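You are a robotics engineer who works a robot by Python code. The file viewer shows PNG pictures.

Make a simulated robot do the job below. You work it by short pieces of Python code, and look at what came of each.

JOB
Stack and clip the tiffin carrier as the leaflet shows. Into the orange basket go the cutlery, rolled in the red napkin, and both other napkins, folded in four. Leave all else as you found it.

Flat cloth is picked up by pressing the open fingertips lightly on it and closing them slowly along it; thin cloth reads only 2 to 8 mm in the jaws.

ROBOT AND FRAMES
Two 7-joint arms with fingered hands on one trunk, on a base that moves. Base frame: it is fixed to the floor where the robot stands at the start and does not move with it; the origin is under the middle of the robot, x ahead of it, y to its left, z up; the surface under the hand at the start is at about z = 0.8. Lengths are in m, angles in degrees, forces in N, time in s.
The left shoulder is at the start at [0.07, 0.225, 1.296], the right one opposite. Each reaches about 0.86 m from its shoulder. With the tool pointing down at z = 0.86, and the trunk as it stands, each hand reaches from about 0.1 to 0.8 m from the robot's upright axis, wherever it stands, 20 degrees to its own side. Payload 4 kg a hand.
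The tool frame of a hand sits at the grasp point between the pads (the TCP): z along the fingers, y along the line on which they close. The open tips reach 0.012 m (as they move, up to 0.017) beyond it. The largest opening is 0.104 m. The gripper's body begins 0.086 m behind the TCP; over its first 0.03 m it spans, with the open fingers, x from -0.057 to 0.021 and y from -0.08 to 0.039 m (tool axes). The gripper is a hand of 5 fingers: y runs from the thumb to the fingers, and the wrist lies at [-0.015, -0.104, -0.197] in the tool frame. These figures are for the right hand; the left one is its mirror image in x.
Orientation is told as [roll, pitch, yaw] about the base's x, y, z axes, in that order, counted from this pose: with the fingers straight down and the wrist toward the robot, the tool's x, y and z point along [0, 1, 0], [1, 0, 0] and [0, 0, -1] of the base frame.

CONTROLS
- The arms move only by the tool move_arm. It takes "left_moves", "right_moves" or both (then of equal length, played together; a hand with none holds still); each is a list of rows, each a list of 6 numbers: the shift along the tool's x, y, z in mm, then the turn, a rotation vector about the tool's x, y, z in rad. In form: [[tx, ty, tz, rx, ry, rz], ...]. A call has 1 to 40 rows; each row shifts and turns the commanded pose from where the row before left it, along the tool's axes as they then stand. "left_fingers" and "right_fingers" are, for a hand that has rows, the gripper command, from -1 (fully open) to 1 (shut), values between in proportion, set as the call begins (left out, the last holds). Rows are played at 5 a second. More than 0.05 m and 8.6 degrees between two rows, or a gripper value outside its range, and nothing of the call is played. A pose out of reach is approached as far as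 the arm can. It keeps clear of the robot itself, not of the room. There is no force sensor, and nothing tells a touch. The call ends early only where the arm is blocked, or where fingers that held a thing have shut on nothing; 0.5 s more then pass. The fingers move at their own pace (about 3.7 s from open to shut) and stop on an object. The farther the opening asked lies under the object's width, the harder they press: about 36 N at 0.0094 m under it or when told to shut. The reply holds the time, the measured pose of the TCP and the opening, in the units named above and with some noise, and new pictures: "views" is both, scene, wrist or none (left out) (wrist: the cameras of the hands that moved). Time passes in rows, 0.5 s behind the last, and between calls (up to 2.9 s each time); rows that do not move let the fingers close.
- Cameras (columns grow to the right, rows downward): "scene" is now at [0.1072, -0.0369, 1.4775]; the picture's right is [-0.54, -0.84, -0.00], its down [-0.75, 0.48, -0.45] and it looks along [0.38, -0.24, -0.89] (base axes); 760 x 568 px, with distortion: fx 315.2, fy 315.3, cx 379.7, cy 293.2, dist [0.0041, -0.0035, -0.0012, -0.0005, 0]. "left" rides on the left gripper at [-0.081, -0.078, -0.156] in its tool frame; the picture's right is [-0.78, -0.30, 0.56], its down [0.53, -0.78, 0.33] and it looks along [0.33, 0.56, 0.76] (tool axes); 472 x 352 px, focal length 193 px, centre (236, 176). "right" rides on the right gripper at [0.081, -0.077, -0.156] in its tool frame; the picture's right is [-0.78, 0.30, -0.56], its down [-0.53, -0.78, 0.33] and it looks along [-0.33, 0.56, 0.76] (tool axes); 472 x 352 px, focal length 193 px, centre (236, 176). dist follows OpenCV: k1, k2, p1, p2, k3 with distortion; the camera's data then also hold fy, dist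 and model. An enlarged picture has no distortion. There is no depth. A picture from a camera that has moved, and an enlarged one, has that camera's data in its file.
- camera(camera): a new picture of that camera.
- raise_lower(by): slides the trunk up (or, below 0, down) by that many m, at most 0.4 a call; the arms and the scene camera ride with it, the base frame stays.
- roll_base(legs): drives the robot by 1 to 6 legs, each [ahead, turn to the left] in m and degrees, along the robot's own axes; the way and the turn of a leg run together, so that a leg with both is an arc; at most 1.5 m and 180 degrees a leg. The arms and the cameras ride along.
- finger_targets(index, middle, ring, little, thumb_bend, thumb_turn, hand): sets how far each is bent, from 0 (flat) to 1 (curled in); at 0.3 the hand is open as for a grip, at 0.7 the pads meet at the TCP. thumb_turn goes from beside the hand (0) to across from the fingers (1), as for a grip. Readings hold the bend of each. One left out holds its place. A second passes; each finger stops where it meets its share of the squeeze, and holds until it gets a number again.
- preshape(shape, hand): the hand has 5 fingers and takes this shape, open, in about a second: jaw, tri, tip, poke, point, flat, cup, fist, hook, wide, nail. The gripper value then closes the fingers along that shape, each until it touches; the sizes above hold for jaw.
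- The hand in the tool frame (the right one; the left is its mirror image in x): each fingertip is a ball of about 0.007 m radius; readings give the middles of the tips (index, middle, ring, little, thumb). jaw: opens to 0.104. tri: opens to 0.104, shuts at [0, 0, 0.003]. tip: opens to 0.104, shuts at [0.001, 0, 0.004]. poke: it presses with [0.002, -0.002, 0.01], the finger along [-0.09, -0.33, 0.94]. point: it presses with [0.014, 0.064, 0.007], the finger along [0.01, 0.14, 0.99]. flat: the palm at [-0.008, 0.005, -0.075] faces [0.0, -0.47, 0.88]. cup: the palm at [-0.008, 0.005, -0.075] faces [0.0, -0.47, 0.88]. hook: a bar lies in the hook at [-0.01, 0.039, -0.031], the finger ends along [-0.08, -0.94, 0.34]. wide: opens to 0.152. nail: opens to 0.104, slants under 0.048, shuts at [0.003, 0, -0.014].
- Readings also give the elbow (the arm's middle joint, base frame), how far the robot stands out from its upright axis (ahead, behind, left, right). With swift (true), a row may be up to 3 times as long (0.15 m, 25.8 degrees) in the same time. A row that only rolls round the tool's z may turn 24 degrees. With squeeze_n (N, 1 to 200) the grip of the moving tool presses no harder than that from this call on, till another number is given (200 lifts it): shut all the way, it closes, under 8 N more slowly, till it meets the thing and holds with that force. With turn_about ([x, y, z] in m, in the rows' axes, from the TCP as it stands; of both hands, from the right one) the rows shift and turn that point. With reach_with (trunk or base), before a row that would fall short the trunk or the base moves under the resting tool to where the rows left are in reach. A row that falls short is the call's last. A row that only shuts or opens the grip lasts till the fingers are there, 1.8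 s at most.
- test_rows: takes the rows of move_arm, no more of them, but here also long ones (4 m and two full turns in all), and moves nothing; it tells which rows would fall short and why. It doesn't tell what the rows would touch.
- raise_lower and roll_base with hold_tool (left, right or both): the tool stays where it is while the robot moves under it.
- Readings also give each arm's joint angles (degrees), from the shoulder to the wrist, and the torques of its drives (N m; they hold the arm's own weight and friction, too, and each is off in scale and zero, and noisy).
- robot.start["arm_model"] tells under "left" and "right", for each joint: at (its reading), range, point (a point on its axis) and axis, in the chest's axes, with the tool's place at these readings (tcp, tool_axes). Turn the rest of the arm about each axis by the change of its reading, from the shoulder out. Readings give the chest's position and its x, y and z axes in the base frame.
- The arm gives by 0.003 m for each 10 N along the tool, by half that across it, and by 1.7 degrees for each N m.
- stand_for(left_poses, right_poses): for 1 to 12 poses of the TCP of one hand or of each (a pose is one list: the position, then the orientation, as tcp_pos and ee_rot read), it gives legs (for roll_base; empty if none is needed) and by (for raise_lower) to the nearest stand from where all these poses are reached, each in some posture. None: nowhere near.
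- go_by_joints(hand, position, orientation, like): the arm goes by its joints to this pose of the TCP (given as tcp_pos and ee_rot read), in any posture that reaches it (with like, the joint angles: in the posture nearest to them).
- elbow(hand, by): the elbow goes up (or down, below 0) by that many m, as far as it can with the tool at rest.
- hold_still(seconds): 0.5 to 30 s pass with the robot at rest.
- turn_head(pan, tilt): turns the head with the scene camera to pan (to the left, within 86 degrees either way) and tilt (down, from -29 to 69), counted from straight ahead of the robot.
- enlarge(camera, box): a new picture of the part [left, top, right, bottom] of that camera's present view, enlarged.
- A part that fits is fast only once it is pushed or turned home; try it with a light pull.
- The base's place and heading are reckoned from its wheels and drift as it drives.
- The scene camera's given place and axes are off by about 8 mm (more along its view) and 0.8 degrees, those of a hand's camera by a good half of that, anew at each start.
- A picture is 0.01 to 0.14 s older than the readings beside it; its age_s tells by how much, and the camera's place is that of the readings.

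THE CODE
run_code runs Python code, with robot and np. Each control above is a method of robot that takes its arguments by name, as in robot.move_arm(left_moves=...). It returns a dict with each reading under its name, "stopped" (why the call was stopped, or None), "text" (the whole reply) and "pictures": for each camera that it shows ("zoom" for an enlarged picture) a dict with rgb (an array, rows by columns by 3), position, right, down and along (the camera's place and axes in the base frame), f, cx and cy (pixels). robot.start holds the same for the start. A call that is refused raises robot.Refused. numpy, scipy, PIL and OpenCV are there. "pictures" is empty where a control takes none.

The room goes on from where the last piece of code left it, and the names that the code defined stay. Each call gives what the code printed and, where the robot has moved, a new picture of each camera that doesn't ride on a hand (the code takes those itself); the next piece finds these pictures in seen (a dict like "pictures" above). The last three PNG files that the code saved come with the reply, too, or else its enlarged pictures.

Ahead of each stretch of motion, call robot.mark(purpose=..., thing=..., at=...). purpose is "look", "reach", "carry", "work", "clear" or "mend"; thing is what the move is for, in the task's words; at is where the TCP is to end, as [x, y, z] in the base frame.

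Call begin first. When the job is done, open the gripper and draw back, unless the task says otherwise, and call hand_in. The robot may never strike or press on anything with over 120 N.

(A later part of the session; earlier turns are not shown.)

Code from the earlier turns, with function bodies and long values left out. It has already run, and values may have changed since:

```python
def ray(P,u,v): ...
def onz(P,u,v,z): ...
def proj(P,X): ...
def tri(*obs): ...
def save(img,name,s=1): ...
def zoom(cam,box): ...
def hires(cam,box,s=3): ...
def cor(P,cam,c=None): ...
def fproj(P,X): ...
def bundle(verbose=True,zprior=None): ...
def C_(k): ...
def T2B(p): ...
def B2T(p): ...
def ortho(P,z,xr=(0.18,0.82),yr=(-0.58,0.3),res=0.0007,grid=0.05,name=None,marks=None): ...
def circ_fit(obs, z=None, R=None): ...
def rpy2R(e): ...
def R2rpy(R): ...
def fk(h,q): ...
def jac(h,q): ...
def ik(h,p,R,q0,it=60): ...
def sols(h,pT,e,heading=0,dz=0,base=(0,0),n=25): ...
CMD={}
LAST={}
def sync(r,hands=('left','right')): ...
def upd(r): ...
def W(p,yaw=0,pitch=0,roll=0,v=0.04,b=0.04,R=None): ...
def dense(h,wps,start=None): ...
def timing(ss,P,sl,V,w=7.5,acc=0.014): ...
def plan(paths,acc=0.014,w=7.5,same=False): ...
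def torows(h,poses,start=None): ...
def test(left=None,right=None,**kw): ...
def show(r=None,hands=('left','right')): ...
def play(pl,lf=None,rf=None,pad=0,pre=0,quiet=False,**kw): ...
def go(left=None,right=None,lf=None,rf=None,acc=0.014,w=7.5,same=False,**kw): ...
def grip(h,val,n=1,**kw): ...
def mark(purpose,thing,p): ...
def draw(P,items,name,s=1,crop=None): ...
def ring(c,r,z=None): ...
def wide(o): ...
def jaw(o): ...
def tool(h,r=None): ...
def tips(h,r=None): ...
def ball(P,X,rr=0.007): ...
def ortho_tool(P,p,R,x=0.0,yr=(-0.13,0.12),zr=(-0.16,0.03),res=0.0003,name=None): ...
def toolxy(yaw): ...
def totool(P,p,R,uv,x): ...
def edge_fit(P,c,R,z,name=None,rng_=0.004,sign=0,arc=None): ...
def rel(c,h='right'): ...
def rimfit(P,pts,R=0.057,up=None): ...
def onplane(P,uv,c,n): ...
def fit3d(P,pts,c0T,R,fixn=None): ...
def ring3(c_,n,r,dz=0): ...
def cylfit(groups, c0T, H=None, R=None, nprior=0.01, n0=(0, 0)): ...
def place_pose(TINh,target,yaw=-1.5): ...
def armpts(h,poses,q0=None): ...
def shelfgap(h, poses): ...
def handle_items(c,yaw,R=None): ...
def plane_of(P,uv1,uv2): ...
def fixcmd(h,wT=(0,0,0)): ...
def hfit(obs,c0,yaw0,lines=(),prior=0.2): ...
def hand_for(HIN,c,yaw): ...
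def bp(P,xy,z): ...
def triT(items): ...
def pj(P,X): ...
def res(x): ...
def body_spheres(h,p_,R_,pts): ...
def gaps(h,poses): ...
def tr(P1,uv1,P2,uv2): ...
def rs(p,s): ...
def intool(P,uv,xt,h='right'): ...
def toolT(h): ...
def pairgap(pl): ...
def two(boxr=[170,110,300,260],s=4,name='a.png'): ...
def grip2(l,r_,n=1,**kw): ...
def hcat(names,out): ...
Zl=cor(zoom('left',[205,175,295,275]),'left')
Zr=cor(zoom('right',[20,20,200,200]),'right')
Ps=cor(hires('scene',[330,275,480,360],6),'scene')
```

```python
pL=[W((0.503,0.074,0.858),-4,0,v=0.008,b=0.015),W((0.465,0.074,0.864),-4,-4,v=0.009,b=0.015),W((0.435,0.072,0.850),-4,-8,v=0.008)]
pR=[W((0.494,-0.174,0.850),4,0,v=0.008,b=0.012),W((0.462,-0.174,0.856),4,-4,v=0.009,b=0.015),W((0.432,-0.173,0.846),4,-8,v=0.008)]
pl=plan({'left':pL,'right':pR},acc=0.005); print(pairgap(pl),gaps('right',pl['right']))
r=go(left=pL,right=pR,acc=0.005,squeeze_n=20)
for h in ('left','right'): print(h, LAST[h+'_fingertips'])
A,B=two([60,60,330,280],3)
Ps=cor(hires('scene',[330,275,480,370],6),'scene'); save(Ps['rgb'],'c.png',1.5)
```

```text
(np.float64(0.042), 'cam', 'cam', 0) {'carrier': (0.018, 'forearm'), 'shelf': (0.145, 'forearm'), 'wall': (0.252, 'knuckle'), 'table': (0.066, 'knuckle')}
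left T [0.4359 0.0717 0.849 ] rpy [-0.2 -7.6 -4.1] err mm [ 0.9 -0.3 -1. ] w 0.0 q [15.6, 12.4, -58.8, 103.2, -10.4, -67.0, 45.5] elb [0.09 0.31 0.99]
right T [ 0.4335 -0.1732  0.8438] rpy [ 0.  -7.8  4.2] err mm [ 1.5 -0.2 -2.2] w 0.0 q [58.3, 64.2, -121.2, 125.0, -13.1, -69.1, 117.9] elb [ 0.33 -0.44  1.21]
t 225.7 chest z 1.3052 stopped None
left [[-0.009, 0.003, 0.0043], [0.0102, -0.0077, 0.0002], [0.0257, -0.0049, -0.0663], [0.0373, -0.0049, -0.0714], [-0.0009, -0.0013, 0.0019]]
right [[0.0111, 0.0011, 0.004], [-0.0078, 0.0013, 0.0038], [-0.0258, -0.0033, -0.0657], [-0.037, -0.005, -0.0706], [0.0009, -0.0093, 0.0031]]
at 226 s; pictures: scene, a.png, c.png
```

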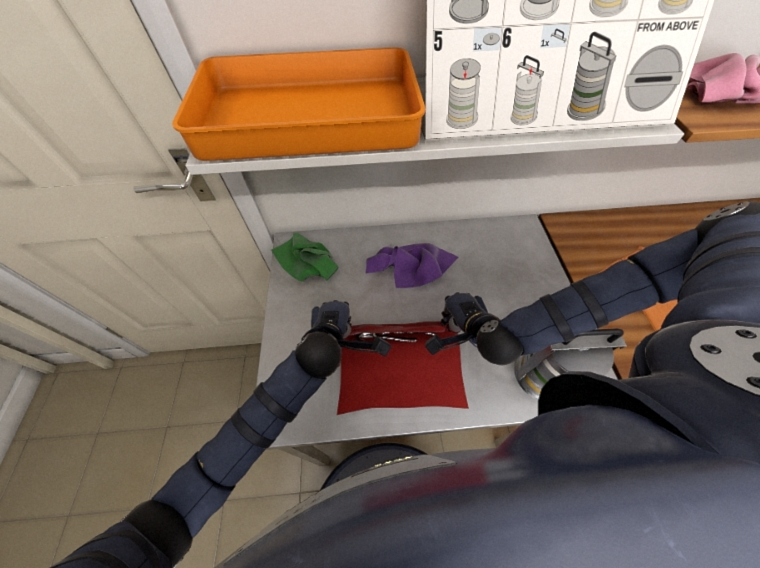

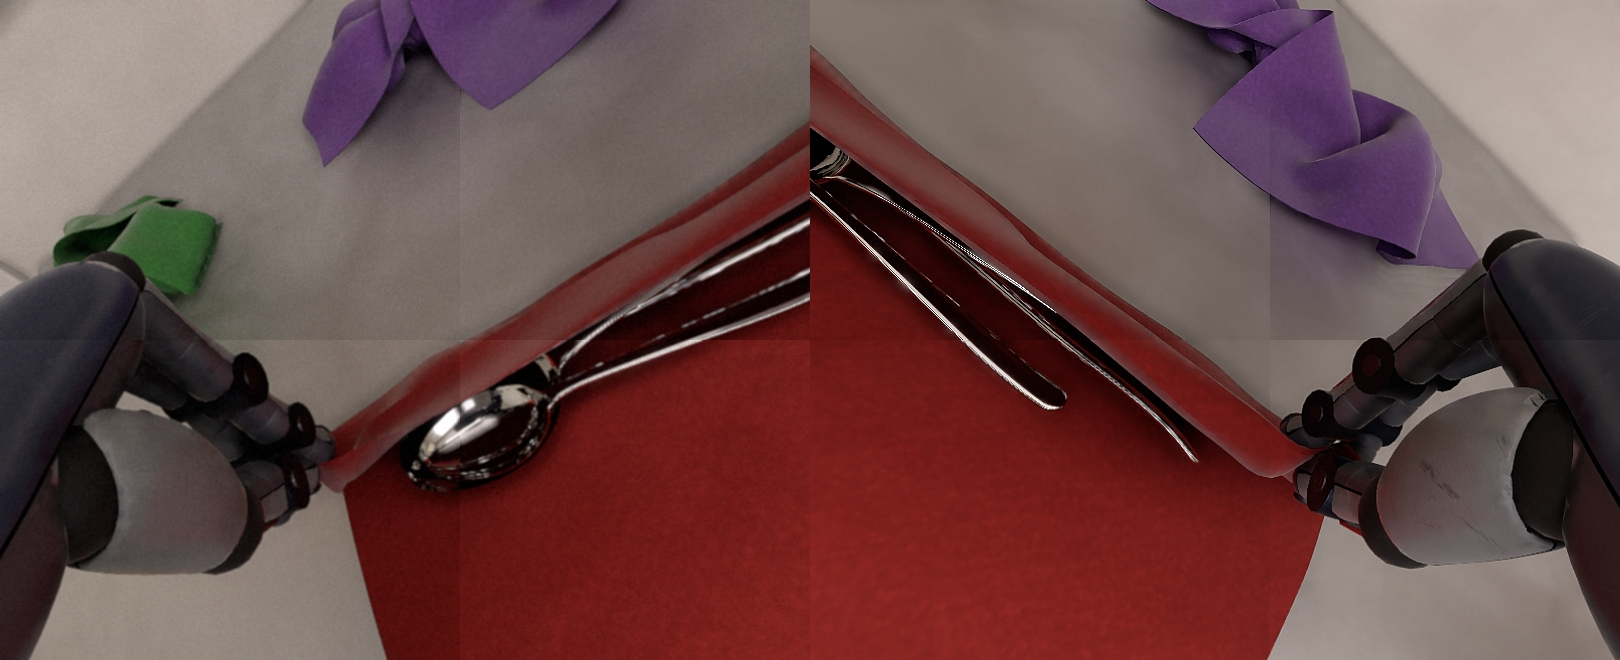

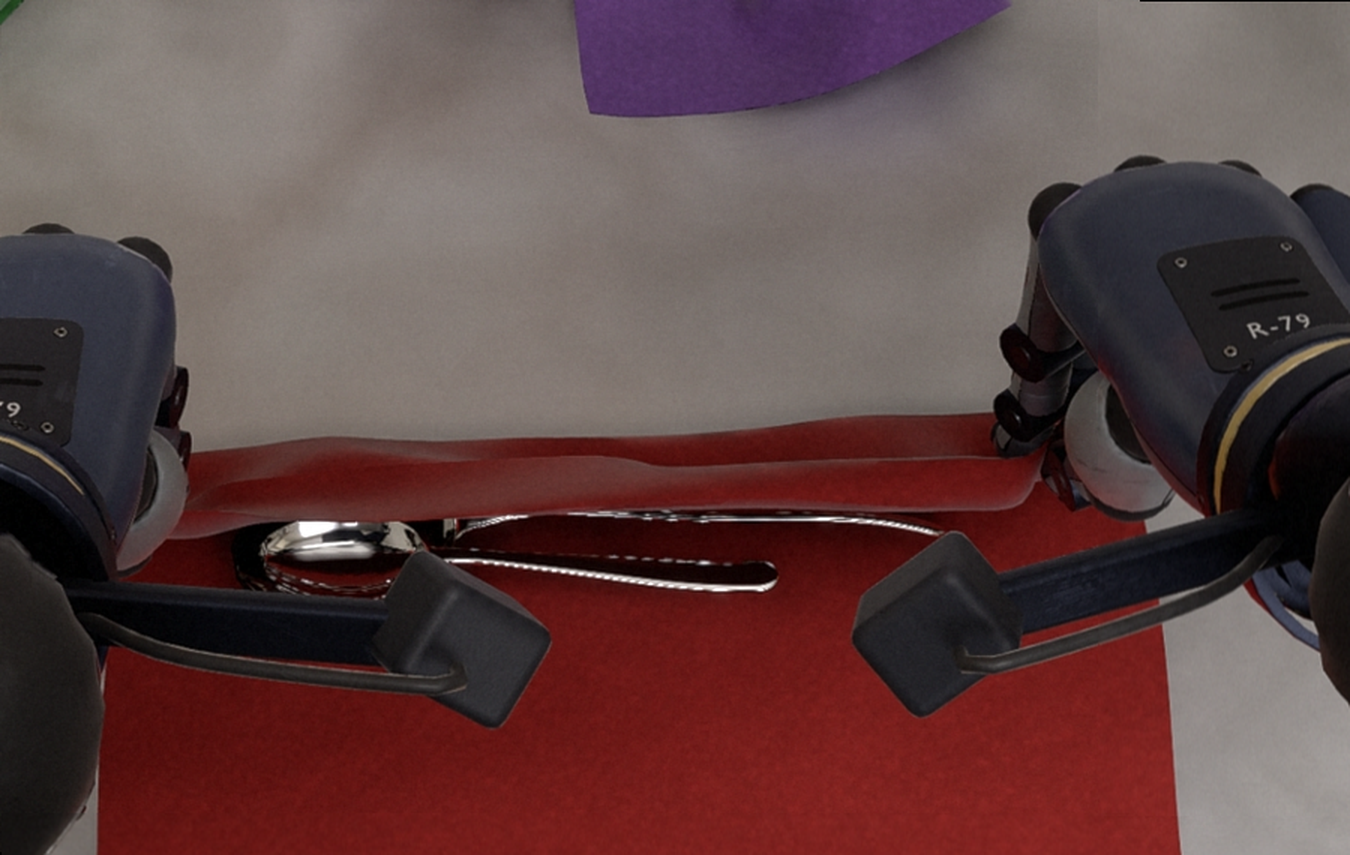

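```python
for yaw,pitch in ((4,-8),(4,0),(-3,0),(-3,5),(0,5)):
    pR=[W((0.412,-0.173,0.836),yaw,pitch,v=0.008,b=0.01),W((0.403,-0.172,0.822),yaw,pitch,v=0.006)]
    pL=[W((0.416,0.071,0.840),-4,-8,v=0.008,b=0.01),W((0.405,0.070,0.826),-4,-8,v=0.006)]
    pl=plan({'left':pL,'right':pR},acc=0.005); print(yaw,pitch,pairgap(pl),gaps('right',pl['right'][-1:]),gaps('right',pl['right'])['carrier'])
print([ (j.get('range') if isinstance(j,dict) else j) for j in (robot.start['arm_model']['right']['joints'] if 'joints' in robot.start['arm_model']['right'] else [])])
print(robot.start['arm_model']['right'].keys() if hasattr(robot.start['arm_model']['right'],'keys') else '')
o=ortho(Ps,0.815,xr=(0.36,0.52),yr=(-0.22,0.11),res=0.0003,grid=0.02,name='a.png')
```

```text
4 -8 (np.float64(0.046), 'cam', 'cam', 5) {'carrier': (0.006, 'forearm'), 'shelf': (0.184, 'forearm'), 'wall': (0.361, 'knuckle'), 'table': (0.057, 'thumb')} (0.006, 'forearm')
4 0 (np.float64(0.047), 'cam', 'cam', 6) {'carrier': (0.016, 'forearm'), 'shelf': (0.18, 'forearm'), 'wall': (0.354, 'knuckle'), 'table': (0.055, 'knuckle')} (0.016, 'forearm')
-3 0 (np.float64(0.04), 'cam', 'cam', 6) {'carrier': (0.021, 'forearm'), 'shelf': (0.176, 'forearm'), 'wall': (0.354, 'knuckle'), 'table': (0.055, 'knuckle')} (0.02, 'forearm')
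-3 5 (np.float64(0.045), 'cam', 'cam', 1) {'carrier': (0.027, 'forearm'), 'shelf': (0.174, 'forearm'), 'wall': (0.35, 'knuckle'), 'table': (0.052, 'knuckle')} (0.021, 'forearm')
0 5 (np.float64(0.046), 'cam', 'cam', 1) {'carrier': (0.025, 'forearm'), 'shelf': (0.175, 'forearm'), 'wall': (0.35, 'knuckle'), 'table': (0.052, 'knuckle')} (0.02, 'forearm')
[]
dict_keys(['at', 'range', 'point', 'axis', 'slides', 'tcp', 'tool_axes'])
at 226 s; pictures: a.png
```

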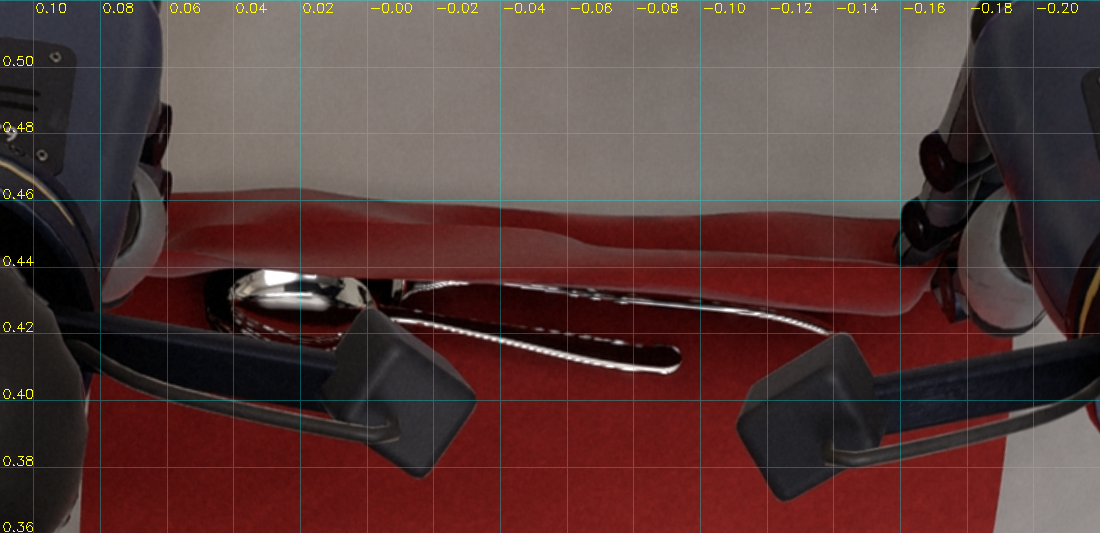

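```python
pR=[W((0.408,-0.173,0.838),-1,2,v=0.008,b=0.01),W((0.394,-0.172,0.824),-2,4,v=0.006)]
pL=[W((0.412,0.071,0.843),-4,-10,v=0.008,b=0.01),W((0.396,0.069,0.827),-4,-12,v=0.006)]
pl=plan({'left':pL,'right':pR},acc=0.005); print(pairgap(pl),gaps('right',pl['right']))
r=go(left=pL,right=pR,acc=0.005)
for h in ('left','right'): print(h, LAST[h+'_fingertips'])
A,B=two([60,60,330,280],3)
Ps=cor(hires('scene',[330,295,480,390],6),'scene'); save(Ps['rgb'],'c.png',1.5)
```

```text
(np.float64(0.046), 'cam', 'cam', 1) {'carrier': (0.02, 'forearm'), 'shelf': (0.177, 'forearm'), 'wall': (0.334, 'knuckle'), 'table': (0.054, 'knuckle')}
left T [0.3973 0.069  0.8267] rpy [  0.2 -11.8  -4. ] err mm [ 1.3 -0.  -0.3] w 0.0 q [8.1, 15.5, -61.1, 105.8, -21.5, -61.7, 51.0] elb [0.04 0.32 0.99]
right T [ 0.3951 -0.1727  0.822 ] rpy [ 0.2  4.1 -2.1] err mm [ 1.1 -0.7 -2. ] w 0.0 q [59.0, 62.0, -121.4, 125.3, 1.3, -68.9, 118.5] elb [ 0.34 -0.44  1.21]
t 227.8 chest z 1.3042 stopped None
left [[-0.009, 0.003, 0.0043], [0.0102, -0.0077, 0.0002], [0.0257, -0.0049, -0.0663], [0.0373, -0.0049, -0.0714], [-0.0009, -0.0013, 0.0019]]
right [[0.0111, 0.0011, 0.004], [-0.0078, 0.0013, 0.0038], [-0.0258, -0.0033, -0.0657], [-0.037, -0.005, -0.0706], [0.001, -0.0076, 0.0028]]
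at 228 s; pictures: scene, a.png, c.png
```

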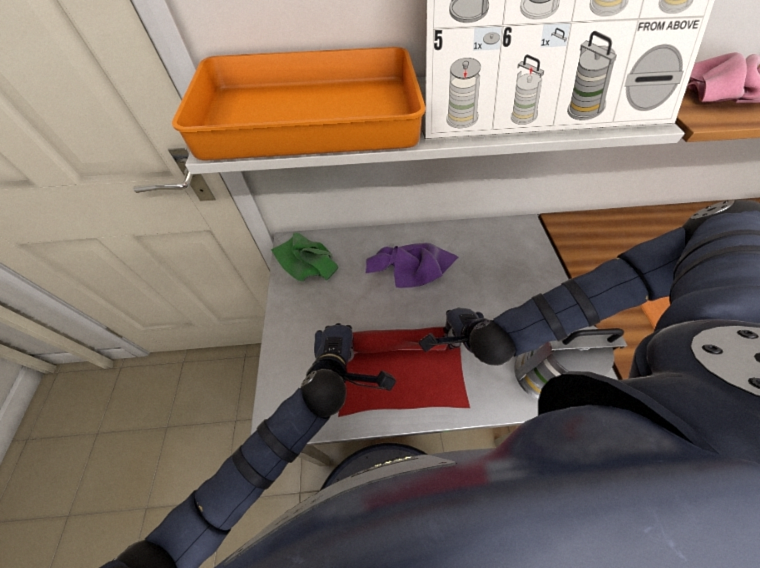

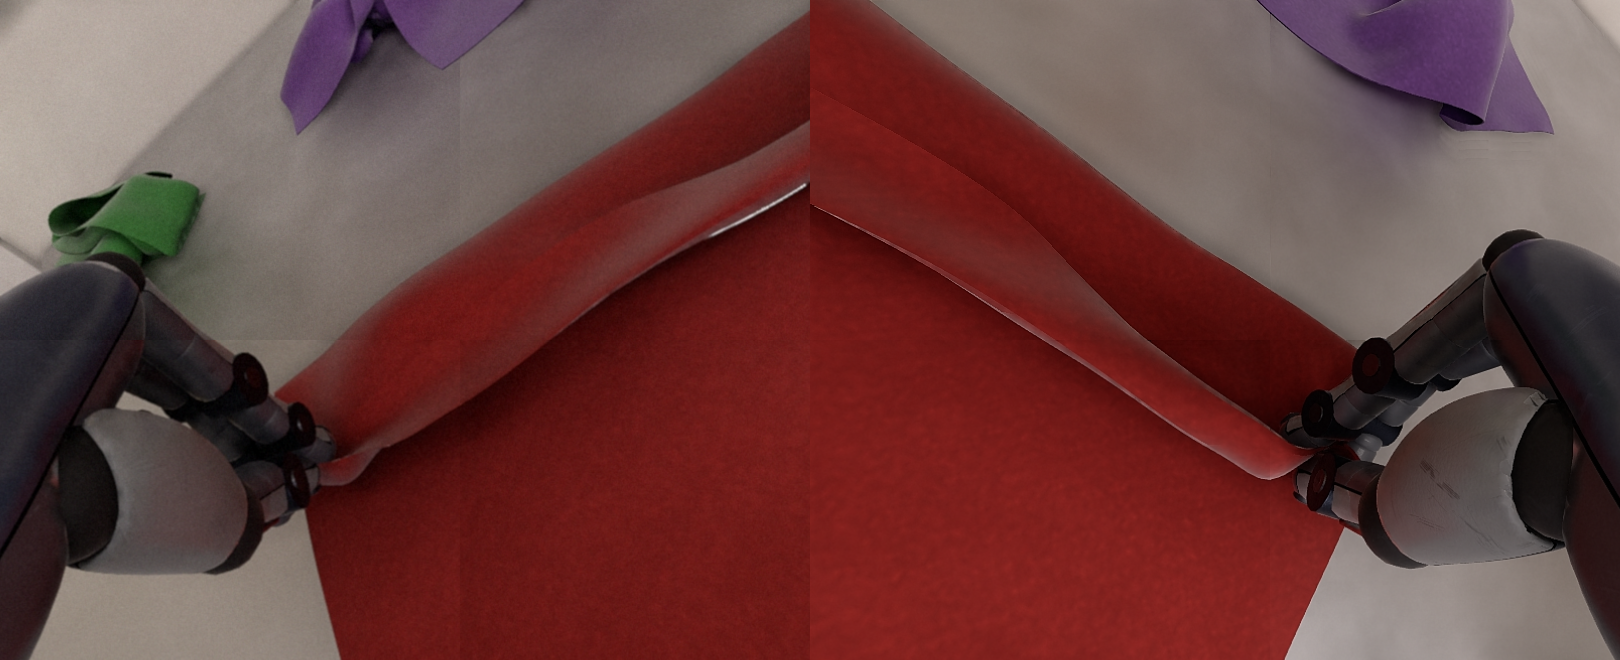

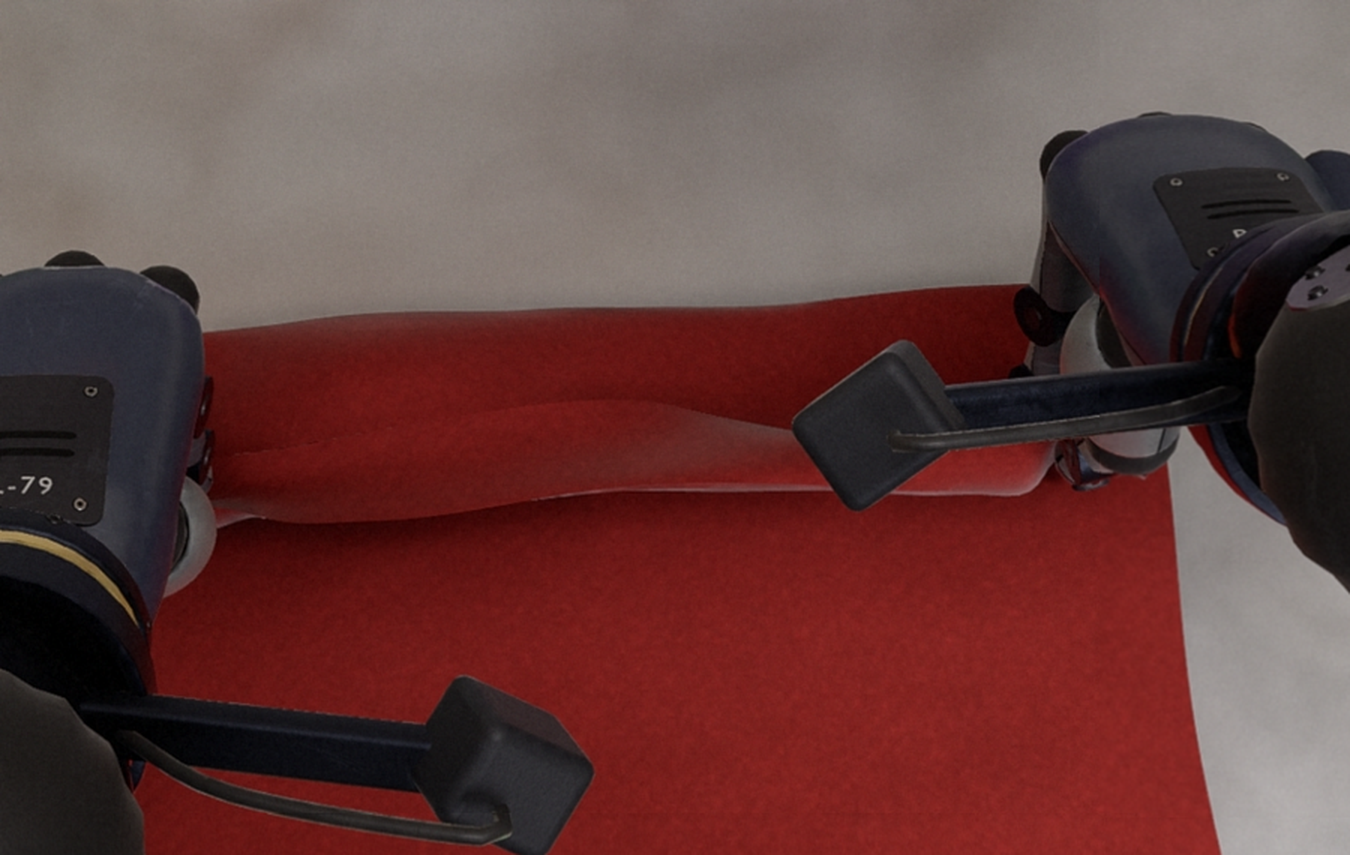

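```python
pL=[W((0.385,0.069,0.828),-4,-10,v=0.004,b=0.004),W((0.345,0.069,0.835),-4,-5,v=0.010,b=0.01),W((0.288,0.068,0.835),-6,0,v=0.018)]
pR=[W((0.383,-0.172,0.825),-2,4,v=0.004,b=0.004),W((0.343,-0.17,0.832),0,4,v=0.010,b=0.01),W((0.286,-0.163,0.835),4,0,v=0.018)]
pl=plan({'left':pL,'right':pR},acc=0.005); print(len(pl['left']),pairgap(pl),gaps('right',pl['right']),gaps('right',pl['right'][-1:]))
t_=test(left=pL+[W((0.284,0.068,0.811),-6,-1.5)],right=pR+[W((0.282,-0.163,0.811),4,-1.5)])
for h in ('left','right'):
    a=armpts(h,pl[h]); print(np.round(a[-1][1],0), np.round([B2T(p) for p in a[-1][2][[3,5]]],3))
print(robot.start['arm_model']['right']['range'])
```

```text
13 (np.float64(0.035), 'cam', 'cam', 10) {'carrier': (0.026, 'forearm'), 'shelf': (0.175, 'forearm'), 'wall': (0.362, 'knuckle'), 'table': (0.055, 'knuckle')} {'carrier': (0.033, 'forearm'), 'shelf': (0.193, 'forearm'), 'wall': (0.435, 'forearm'), 'table': (0.068, 'knuckle')}
12 rows: every row is in reach
left fingertips at the last pose, as now bent (base frame): [[0.293, -0.019, 0.807], [0.289, 0.003, 0.811], [0.296, 0.016, 0.877], [0.3, 0.027, 0.882], [0.291, -0.01, 0.809]]
right fingertips at the last pose, as now bent (base frame): [[0.233, -0.221, 0.805], [0.23, -0.24, 0.805], [0.219, -0.257, 0.875], [0.216, -0.267, 0.88], [0.222, -0.23, 0.806]]
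[  1.  21. -64. 120. -17. -76.  47.] [[-0.005  0.335  0.989]
 [ 0.186  0.094  1.032]]
[  46.   59. -129.  136.  -21.  -87.  124.] [[ 0.32  -0.429  1.167]
 [ 0.183 -0.185  1.032]]
[[-66.0, 170.0], [-23.0, 147.0], [-147.0, 147.0], [2.0, 144.0], [-164.0, 164.0], [-115.0, 115.0], [-172.0, 172.0]]
at 228 s; pictures: scene
```

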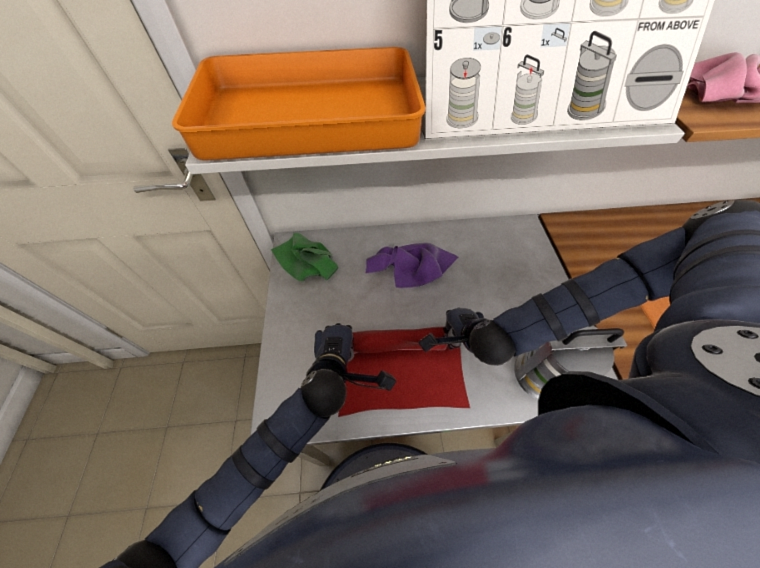

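```python
mark('reach','red napkin',(0.282,-0.163,0.812))
r=go(left=pL,right=pR,lf=jaw(0.056),rf=jaw(0.056),acc=0.005,pre=1)
print(gaps('right',[CMD['right']]))
A,B=two([40,20,330,300],3)
Ps=cor(hires('scene',[320,295,490,430],5),'scene'); save(Ps['rgb'],'c.png',1.5)
```

```text
left T [0.289  0.0673 0.8347] rpy [ 0.1  0.2 -5.9] err mm [ 1.  -0.7 -0.3] w 0.0558 q [1.1, 20.4, -64.2, 119.7, -16.7, -75.8, 46.9] elb [-0.    0.33  0.99]
right T [ 0.2868 -0.1635  0.8333] rpy [0.2 0.2 3.8] err mm [ 0.8 -0.5 -1.7] w 0.0565 q [42.6, 60.0, -124.4, 135.3, -21.1, -85.3, 121.7] elb [ 0.31 -0.44  1.17]
t 231.8 chest z 1.3054 stopped None
{'carrier': (0.034, 'forearm'), 'shelf': (0.203, 'forearm'), 'wall': (0.446, 'forearm'), 'table': (0.068, 'knuckle')}
at 232 s; pictures: scene, a.png, c.png
```

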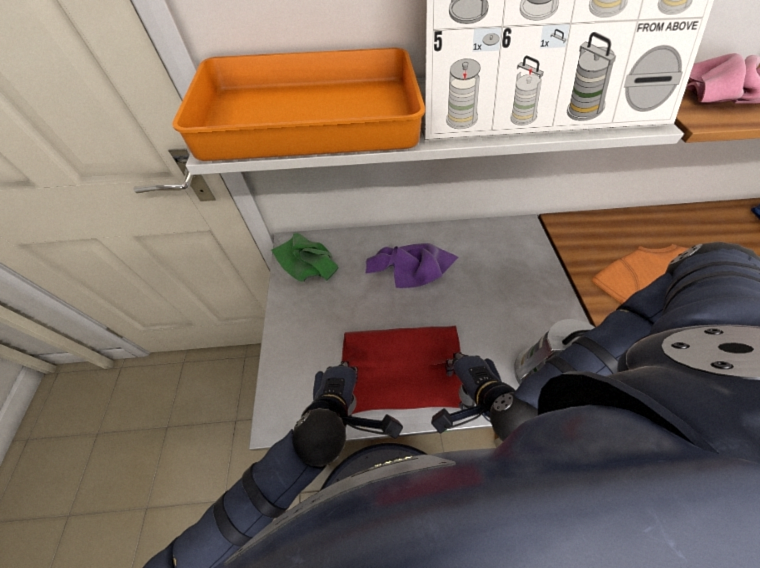

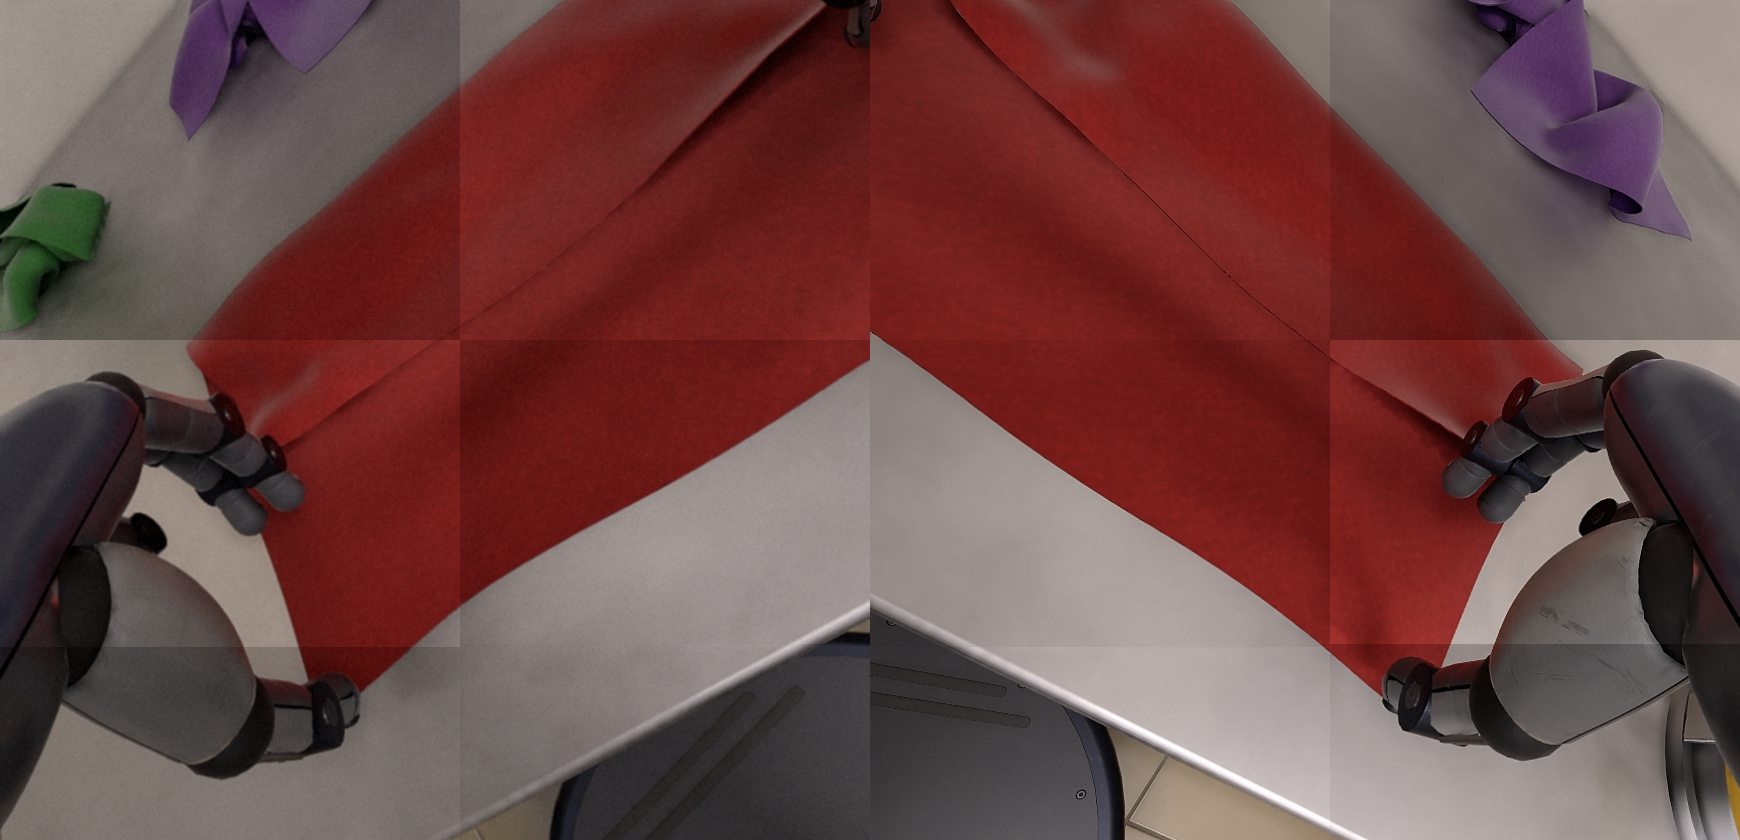

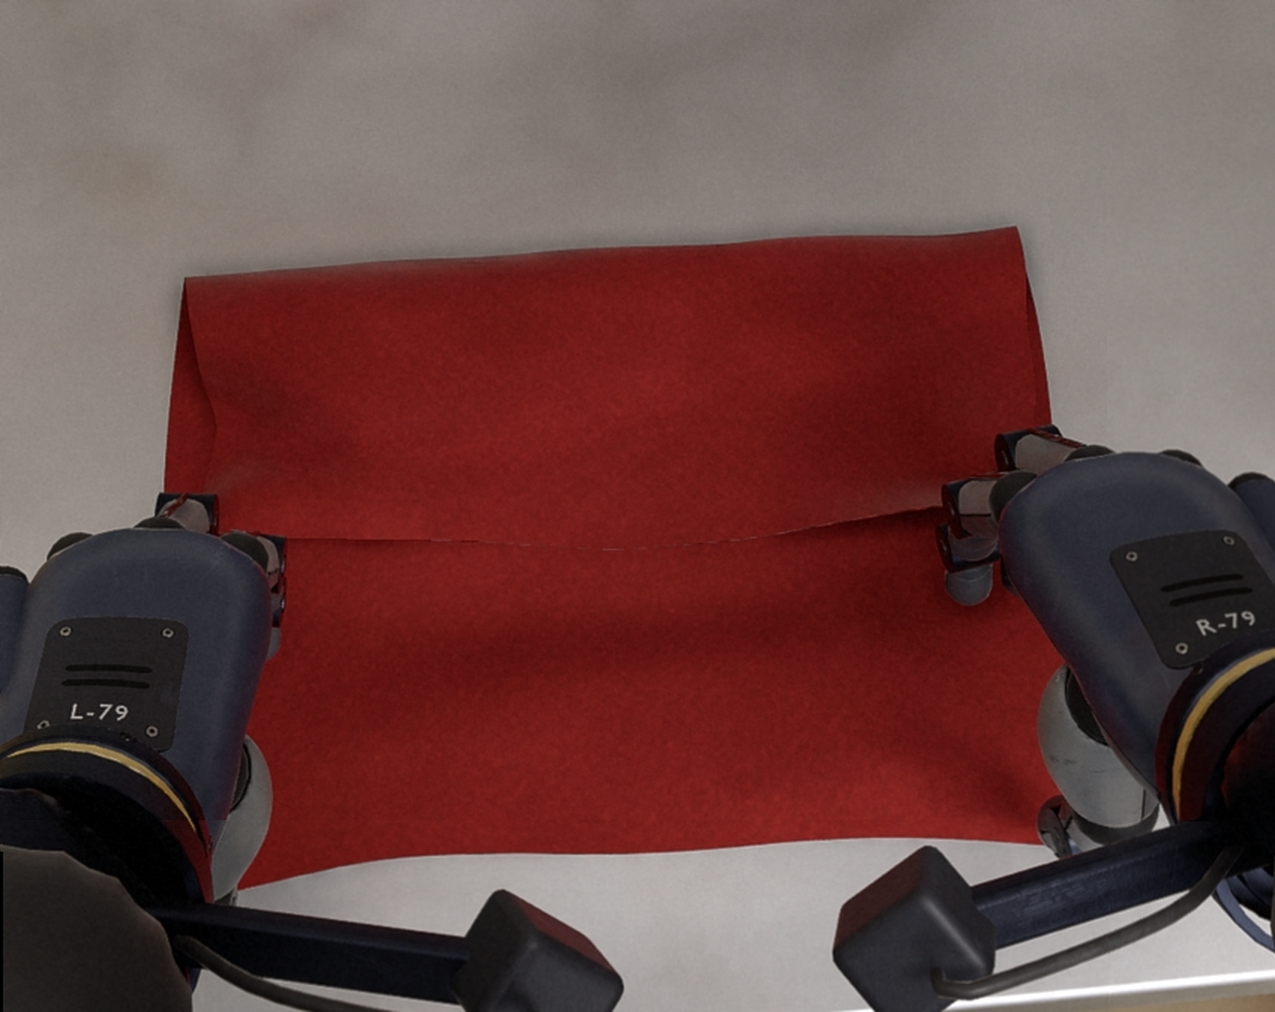

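```python
oa=ortho(A,0.802,xr=(0.22,0.48),yr=(-0.05,0.12),res=0.0003,grid=0.02,name='b.png')
ob=ortho(B,0.802,xr=(0.22,0.48),yr=(-0.22,-0.05),res=0.0003,grid=0.02,name='c.png')
hcat(['b.png','c.png'],'d.png')
o=ortho(Ps,0.802,xr=(0.22,0.48),yr=(-0.22,0.12),res=0.0003,grid=0.02,name='a.png')
for h in ('left','right'): print(h,np.round([B2T(t) for t in tips(h)],4)[[0,1,4]])
```

```text
left [[0.3229 0.0543 0.8307]
 [0.3243 0.0727 0.8306]
 [0.2535 0.0714 0.8315]]
right [[ 0.3215 -0.1529  0.8296]
 [ 0.3221 -0.1705  0.8291]
 [ 0.251  -0.1671  0.8299]]
at 232 s; pictures: d.png, a.png
```

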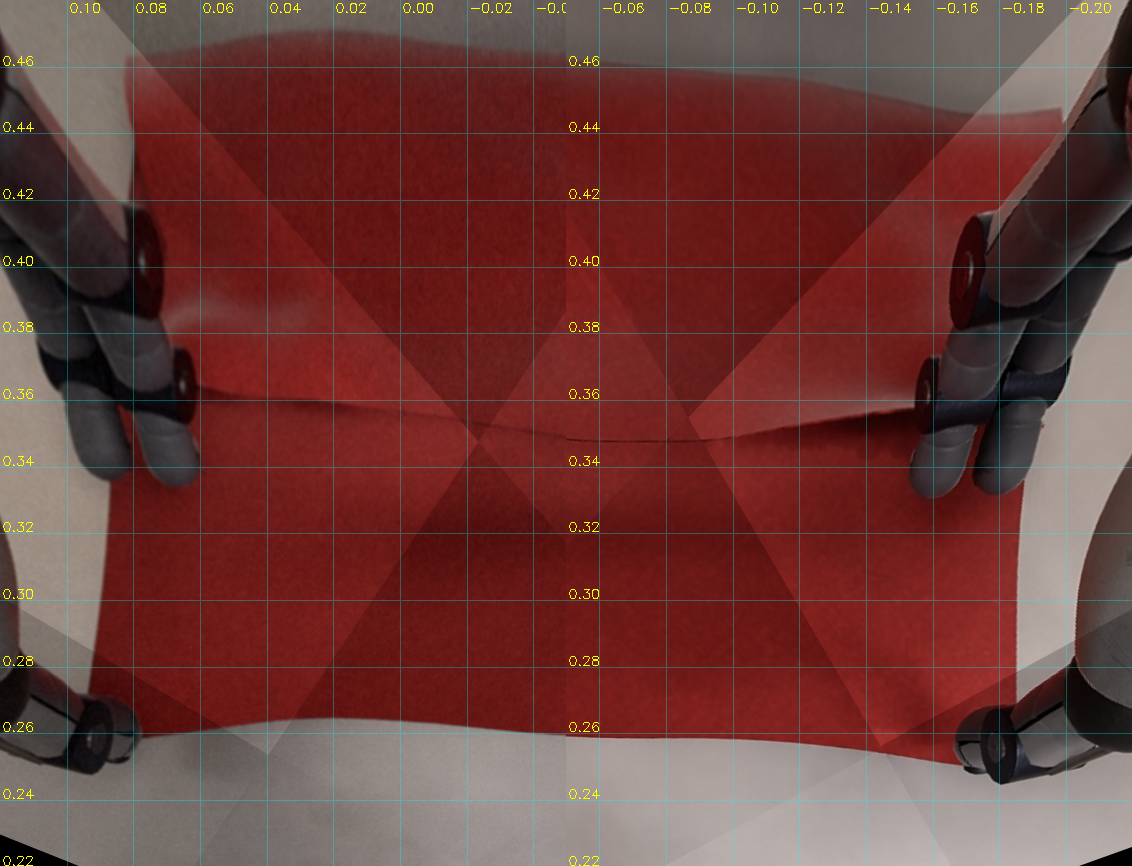

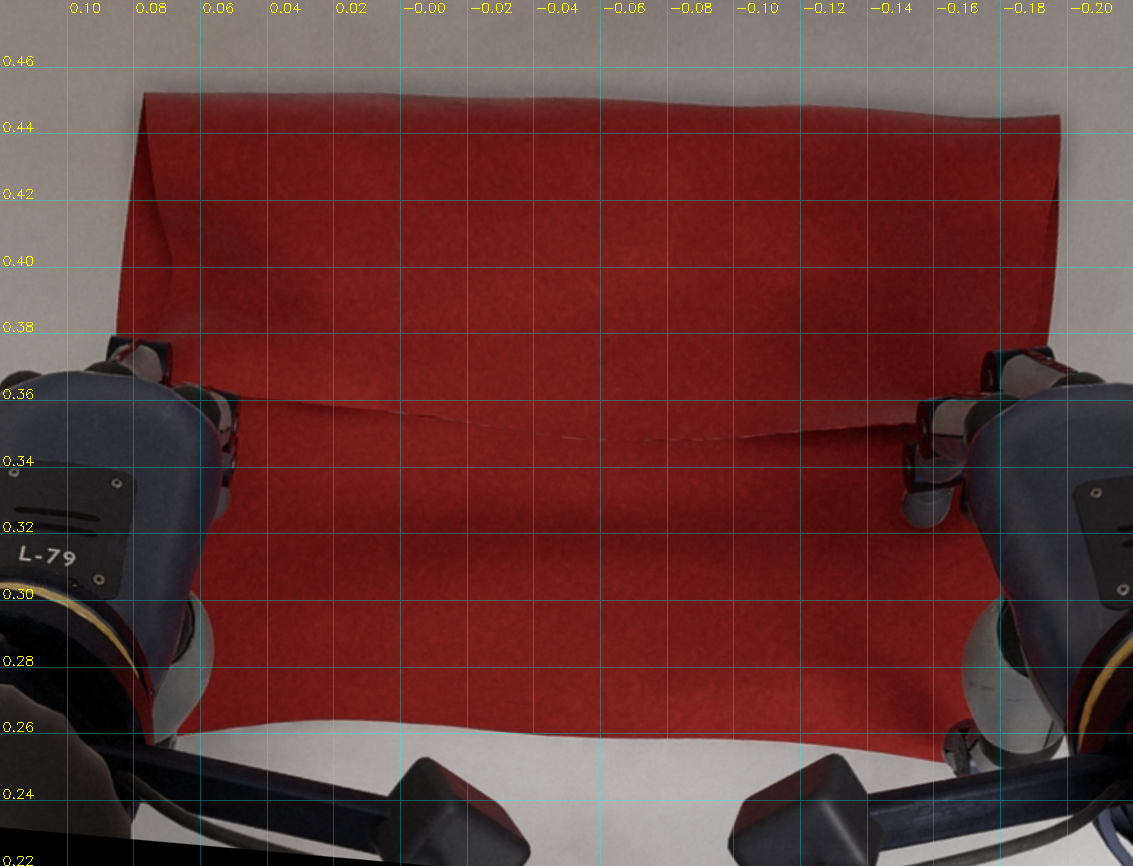

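```python
pL=[W((0.2845,0.064,0.820),-7,-1.9,v=0.008,b=0.004),W((0.2845,0.064,0.8113),-7,-1.9,v=0.004)]
pR=[W((0.2765,-0.160,0.822),6,-1.9,v=0.008,b=0.004),W((0.2765,-0.160,0.8127),6,-1.9,v=0.004)]
pl=plan({'left':pL,'right':pR},acc=0.005); print(pairgap(pl),gaps('right',pl['right']))
r=go(left=pL,right=pR,acc=0.005)
for h in ('left','right'): print(h,np.round([B2T(t) for t in tips(h)],4)[[0,1,4]])
```

```text
(np.float64(0.034), 'cam', 'cam', 5) {'carrier': (0.022, 'forearm'), 'shelf': (0.203, 'forearm'), 'wall': (0.446, 'forearm'), 'table': (0.047, 'knuckle')}
left T [0.2849 0.0637 0.8128] rpy [ 0.1 -1.6 -6.8] err mm [ 0.4 -0.3  1.5] w 0.056 q [-0.5, 21.2, -65.3, 116.2, -20.1, -70.0, 49.1] elb [-0.01  0.34  0.99]
right T [ 0.2776 -0.16    0.8127] rpy [-0.1 -1.5  6. ] err mm [ 1.1 -0.   0. ] w 0.056 q [36.7, 57.8, -122.2, 131.1, -26.3, -84.9, 121.3] elb [ 0.3  -0.43  1.15]
t 233.4 chest z 1.3056 stopped None
left [[0.3187 0.0501 0.8099]
 [0.3204 0.0686 0.8098]
 [0.2496 0.0683 0.8085]]
right [[ 0.3119 -0.1481  0.81  ]
 [ 0.3132 -0.1656  0.8096]
 [ 0.2435 -0.1659  0.8083]]
at 233 s; pictures: scene
```

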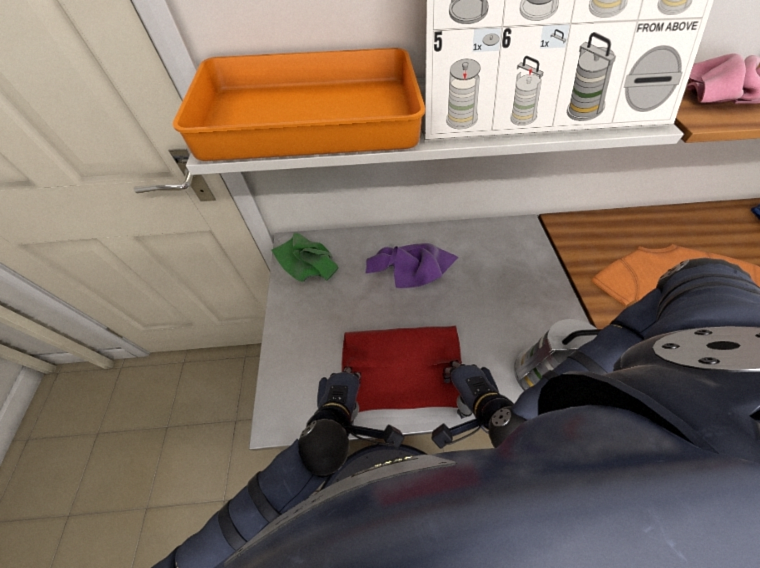

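```python
r=go(left=[W((0.2845,0.064,0.8107),-7,-0.6,v=0.002)],right=[W((0.2765,-0.160,0.8121),6,-0.6,v=0.002)],quiet=False)
for h in ('left','right'): print(h,np.round([B2T(t) for t in tips(h)],4)[[0,1,4]])
r=go(left=[W((0.3105,0.061,0.8107),-7,-1.2,v=0.0027)],right=[W((0.3025,-0.1573,0.8121),6,-1.2,v=0.0027)],lf=1,rf=1,squeeze_n=15,pad=3)
for h in ('left','right'): print(h,np.round([B2T(t) for t in tips(h)],4)[[0,1,4]], LAST[h+'_fingertips'])
A,B=two([100,90,330,280],4)
```

```text
left T [0.2858 0.0635 0.8121] rpy [ 0.1 -0.5 -6.8] err mm [ 1.3 -0.5  1.4] w 0.0565 q [0.0, 20.7, -65.0, 116.0, -18.6, -70.9, 48.4] elb [-0.01  0.33  0.99]
right T [ 0.2775 -0.1599  0.8119] rpy [ 0.2 -0.4  6. ] err mm [ 1.   0.1 -0.2] w 0.0558 q [37.2, 58.3, -122.0, 131.3, -25.0, -83.7, 121.1] elb [ 0.3  -0.43  1.15]
t 234.1 chest z 1.3054 stopped None
left [[0.3195 0.0499 0.8085]
 [0.3212 0.0683 0.8084]
 [0.2504 0.0681 0.8085]]
right [[ 0.3118 -0.148   0.8086]
 [ 0.3131 -0.1655  0.8081]
 [ 0.2434 -0.1658  0.8082]]
left T [0.3117 0.0599 0.8128] rpy [ 0.  -1.1 -6.8] err mm [ 1.2 -1.1  2.1] w 0.0 q [3.4, 18.7, -64.6, 113.1, -16.3, -70.6, 47.8] elb [0.01 0.33 0.99]
right T [ 0.304  -0.1571  0.8134] rpy [ 0.3 -0.8  6.1] err mm [1.5 0.2 1.3] w 0.0 q [39.9, 59.4, -119.7, 130.4, -21.7, -80.2, 119.4] elb [ 0.31 -0.43  1.16]
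t 237.2 chest z 1.3051 stopped None
left [[0.3113 0.0536 0.8093]
 [0.3128 0.067  0.8086]
 [0.3014 0.0626 0.8099]] [[-0.0063, 0.0002, 0.0035], [0.0072, 0.0001, 0.0042], [0.0249, -0.0071, -0.0599], [0.0365, -0.0072, -0.067], [0.0015, -0.0107, 0.0027]]
right [[ 0.3034 -0.1475  0.8099]
 [ 0.3073 -0.1639  0.8089]
 [ 0.2918 -0.1592  0.8091]] [[0.0096, 0.0003, 0.0036], [-0.0071, 0.0025, 0.0045], [-0.0252, -0.0072, -0.0589], [-0.0355, -0.0066, -0.0648], [-0.0008, -0.0125, 0.0041]]
at 238 s; pictures: scene, a.png
```

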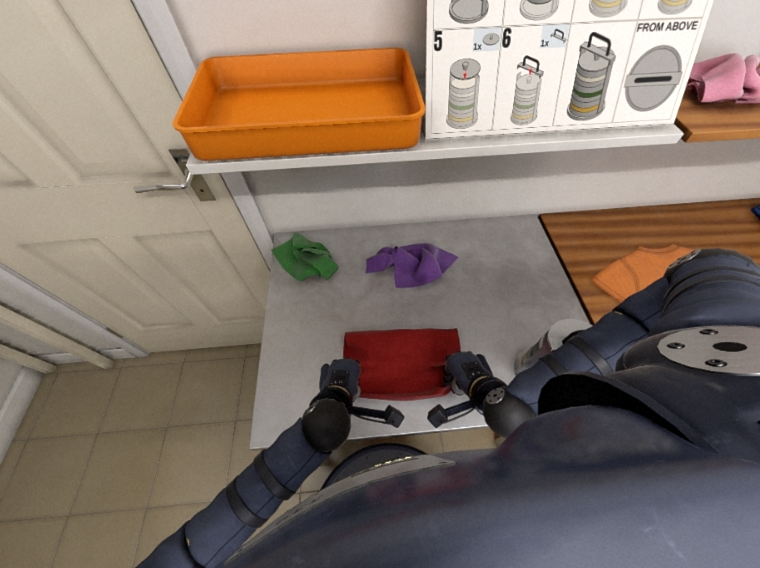

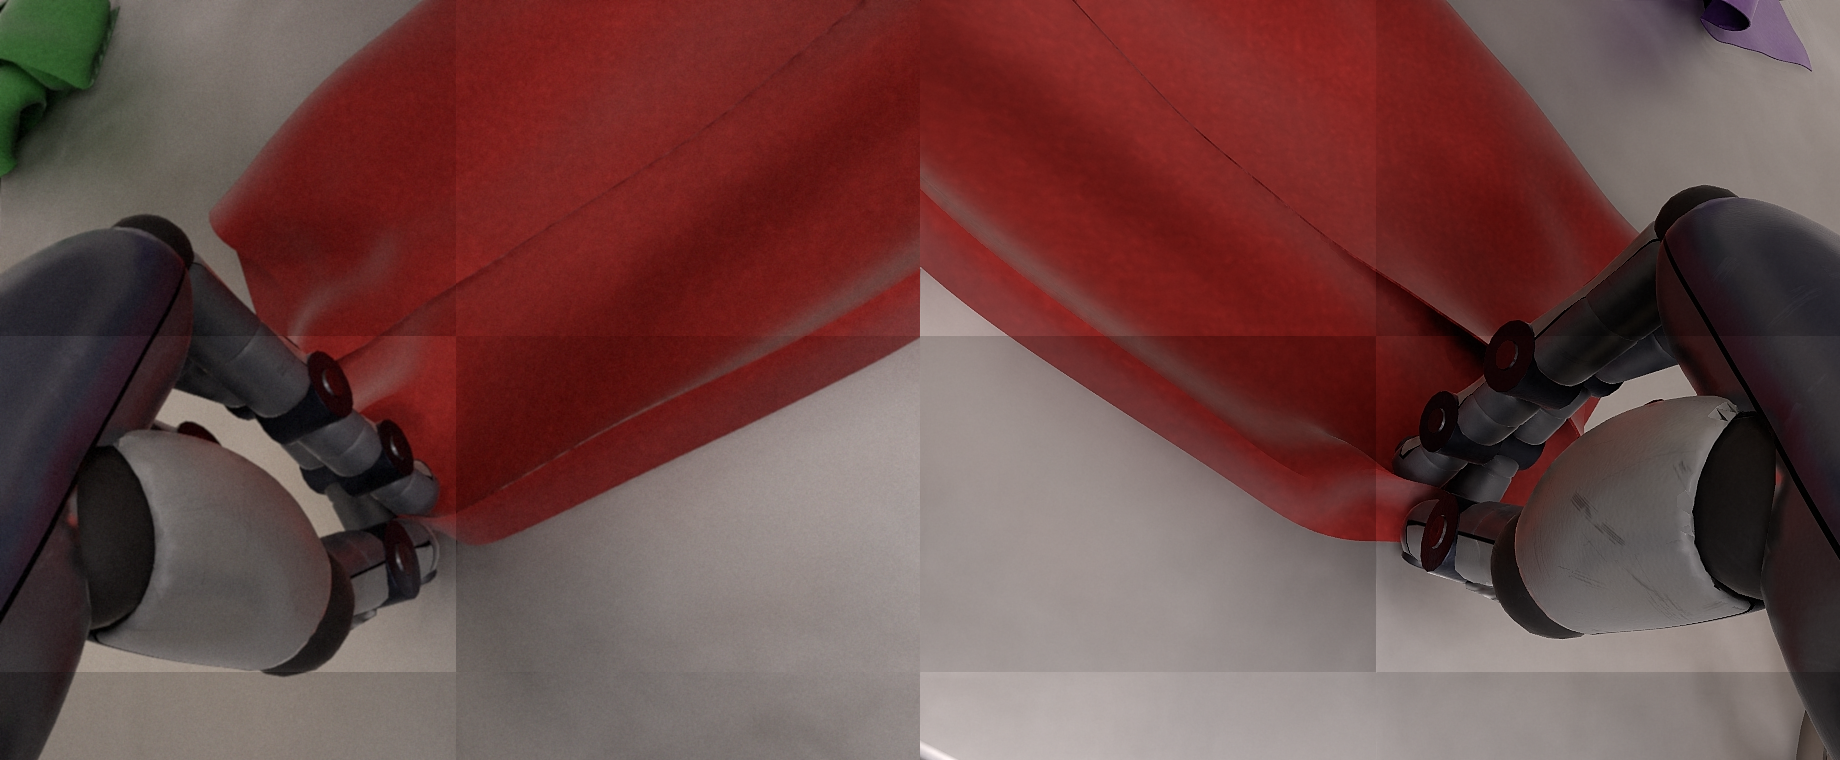

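```python
mark('work','red napkin',(0.465,-0.16,0.825))
pL=[W((0.314,0.064,0.84),-7,-1,v=0.008,b=0.012),W((0.345,0.068,0.872),-7,0,v=0.012)]
pR=[W((0.308,-0.158,0.84),6,0,v=0.008,b=0.012),W((0.345,-0.159,0.872),6,2,v=0.012)]
r=go(left=pL,right=pR,acc=0.006)
for h in ('left','right'): print(h, LAST[h+'_fingertips'])
A,B=two([40,40,330,300],3)
Ps=cor(hires('scene',[320,295,490,430],5),'scene'); save(Ps['rgb'],'c.png',1.5)
```

```text
left T [0.3466 0.0674 0.8723] rpy [-0.   0.5 -6.8] err mm [ 1.6 -0.6  0.3] w 0.0 q [9.6, 15.7, -60.1, 118.3, -7.5, -81.3, 41.3] elb [0.05 0.32 0.99]
right T [ 0.3468 -0.1588  0.8709] rpy [0.2 1.9 6.1] err mm [ 1.8  0.2 -1.1] w 0.0 q [51.1, 67.3, -115.9, 138.3, -7.0, -75.5, 109.9] elb [ 0.31 -0.46  1.21]
t 240.1 chest z 1.306 stopped None
left [[-0.0064, 0.002, 0.0041], [0.0072, 0.0001, 0.0042], [0.0256, -0.0038, -0.0663], [0.0371, -0.0064, -0.0702], [0.0014, -0.0121, 0.0033]]
right [[0.0096, 0.0003, 0.0036], [-0.0071, 0.0025, 0.0045], [-0.0248, -0.0037, -0.0652], [-0.0365, -0.0047, -0.0709], [-0.0008, -0.0125, 0.0041]]
at 240 s; pictures: scene, a.png, c.png
```

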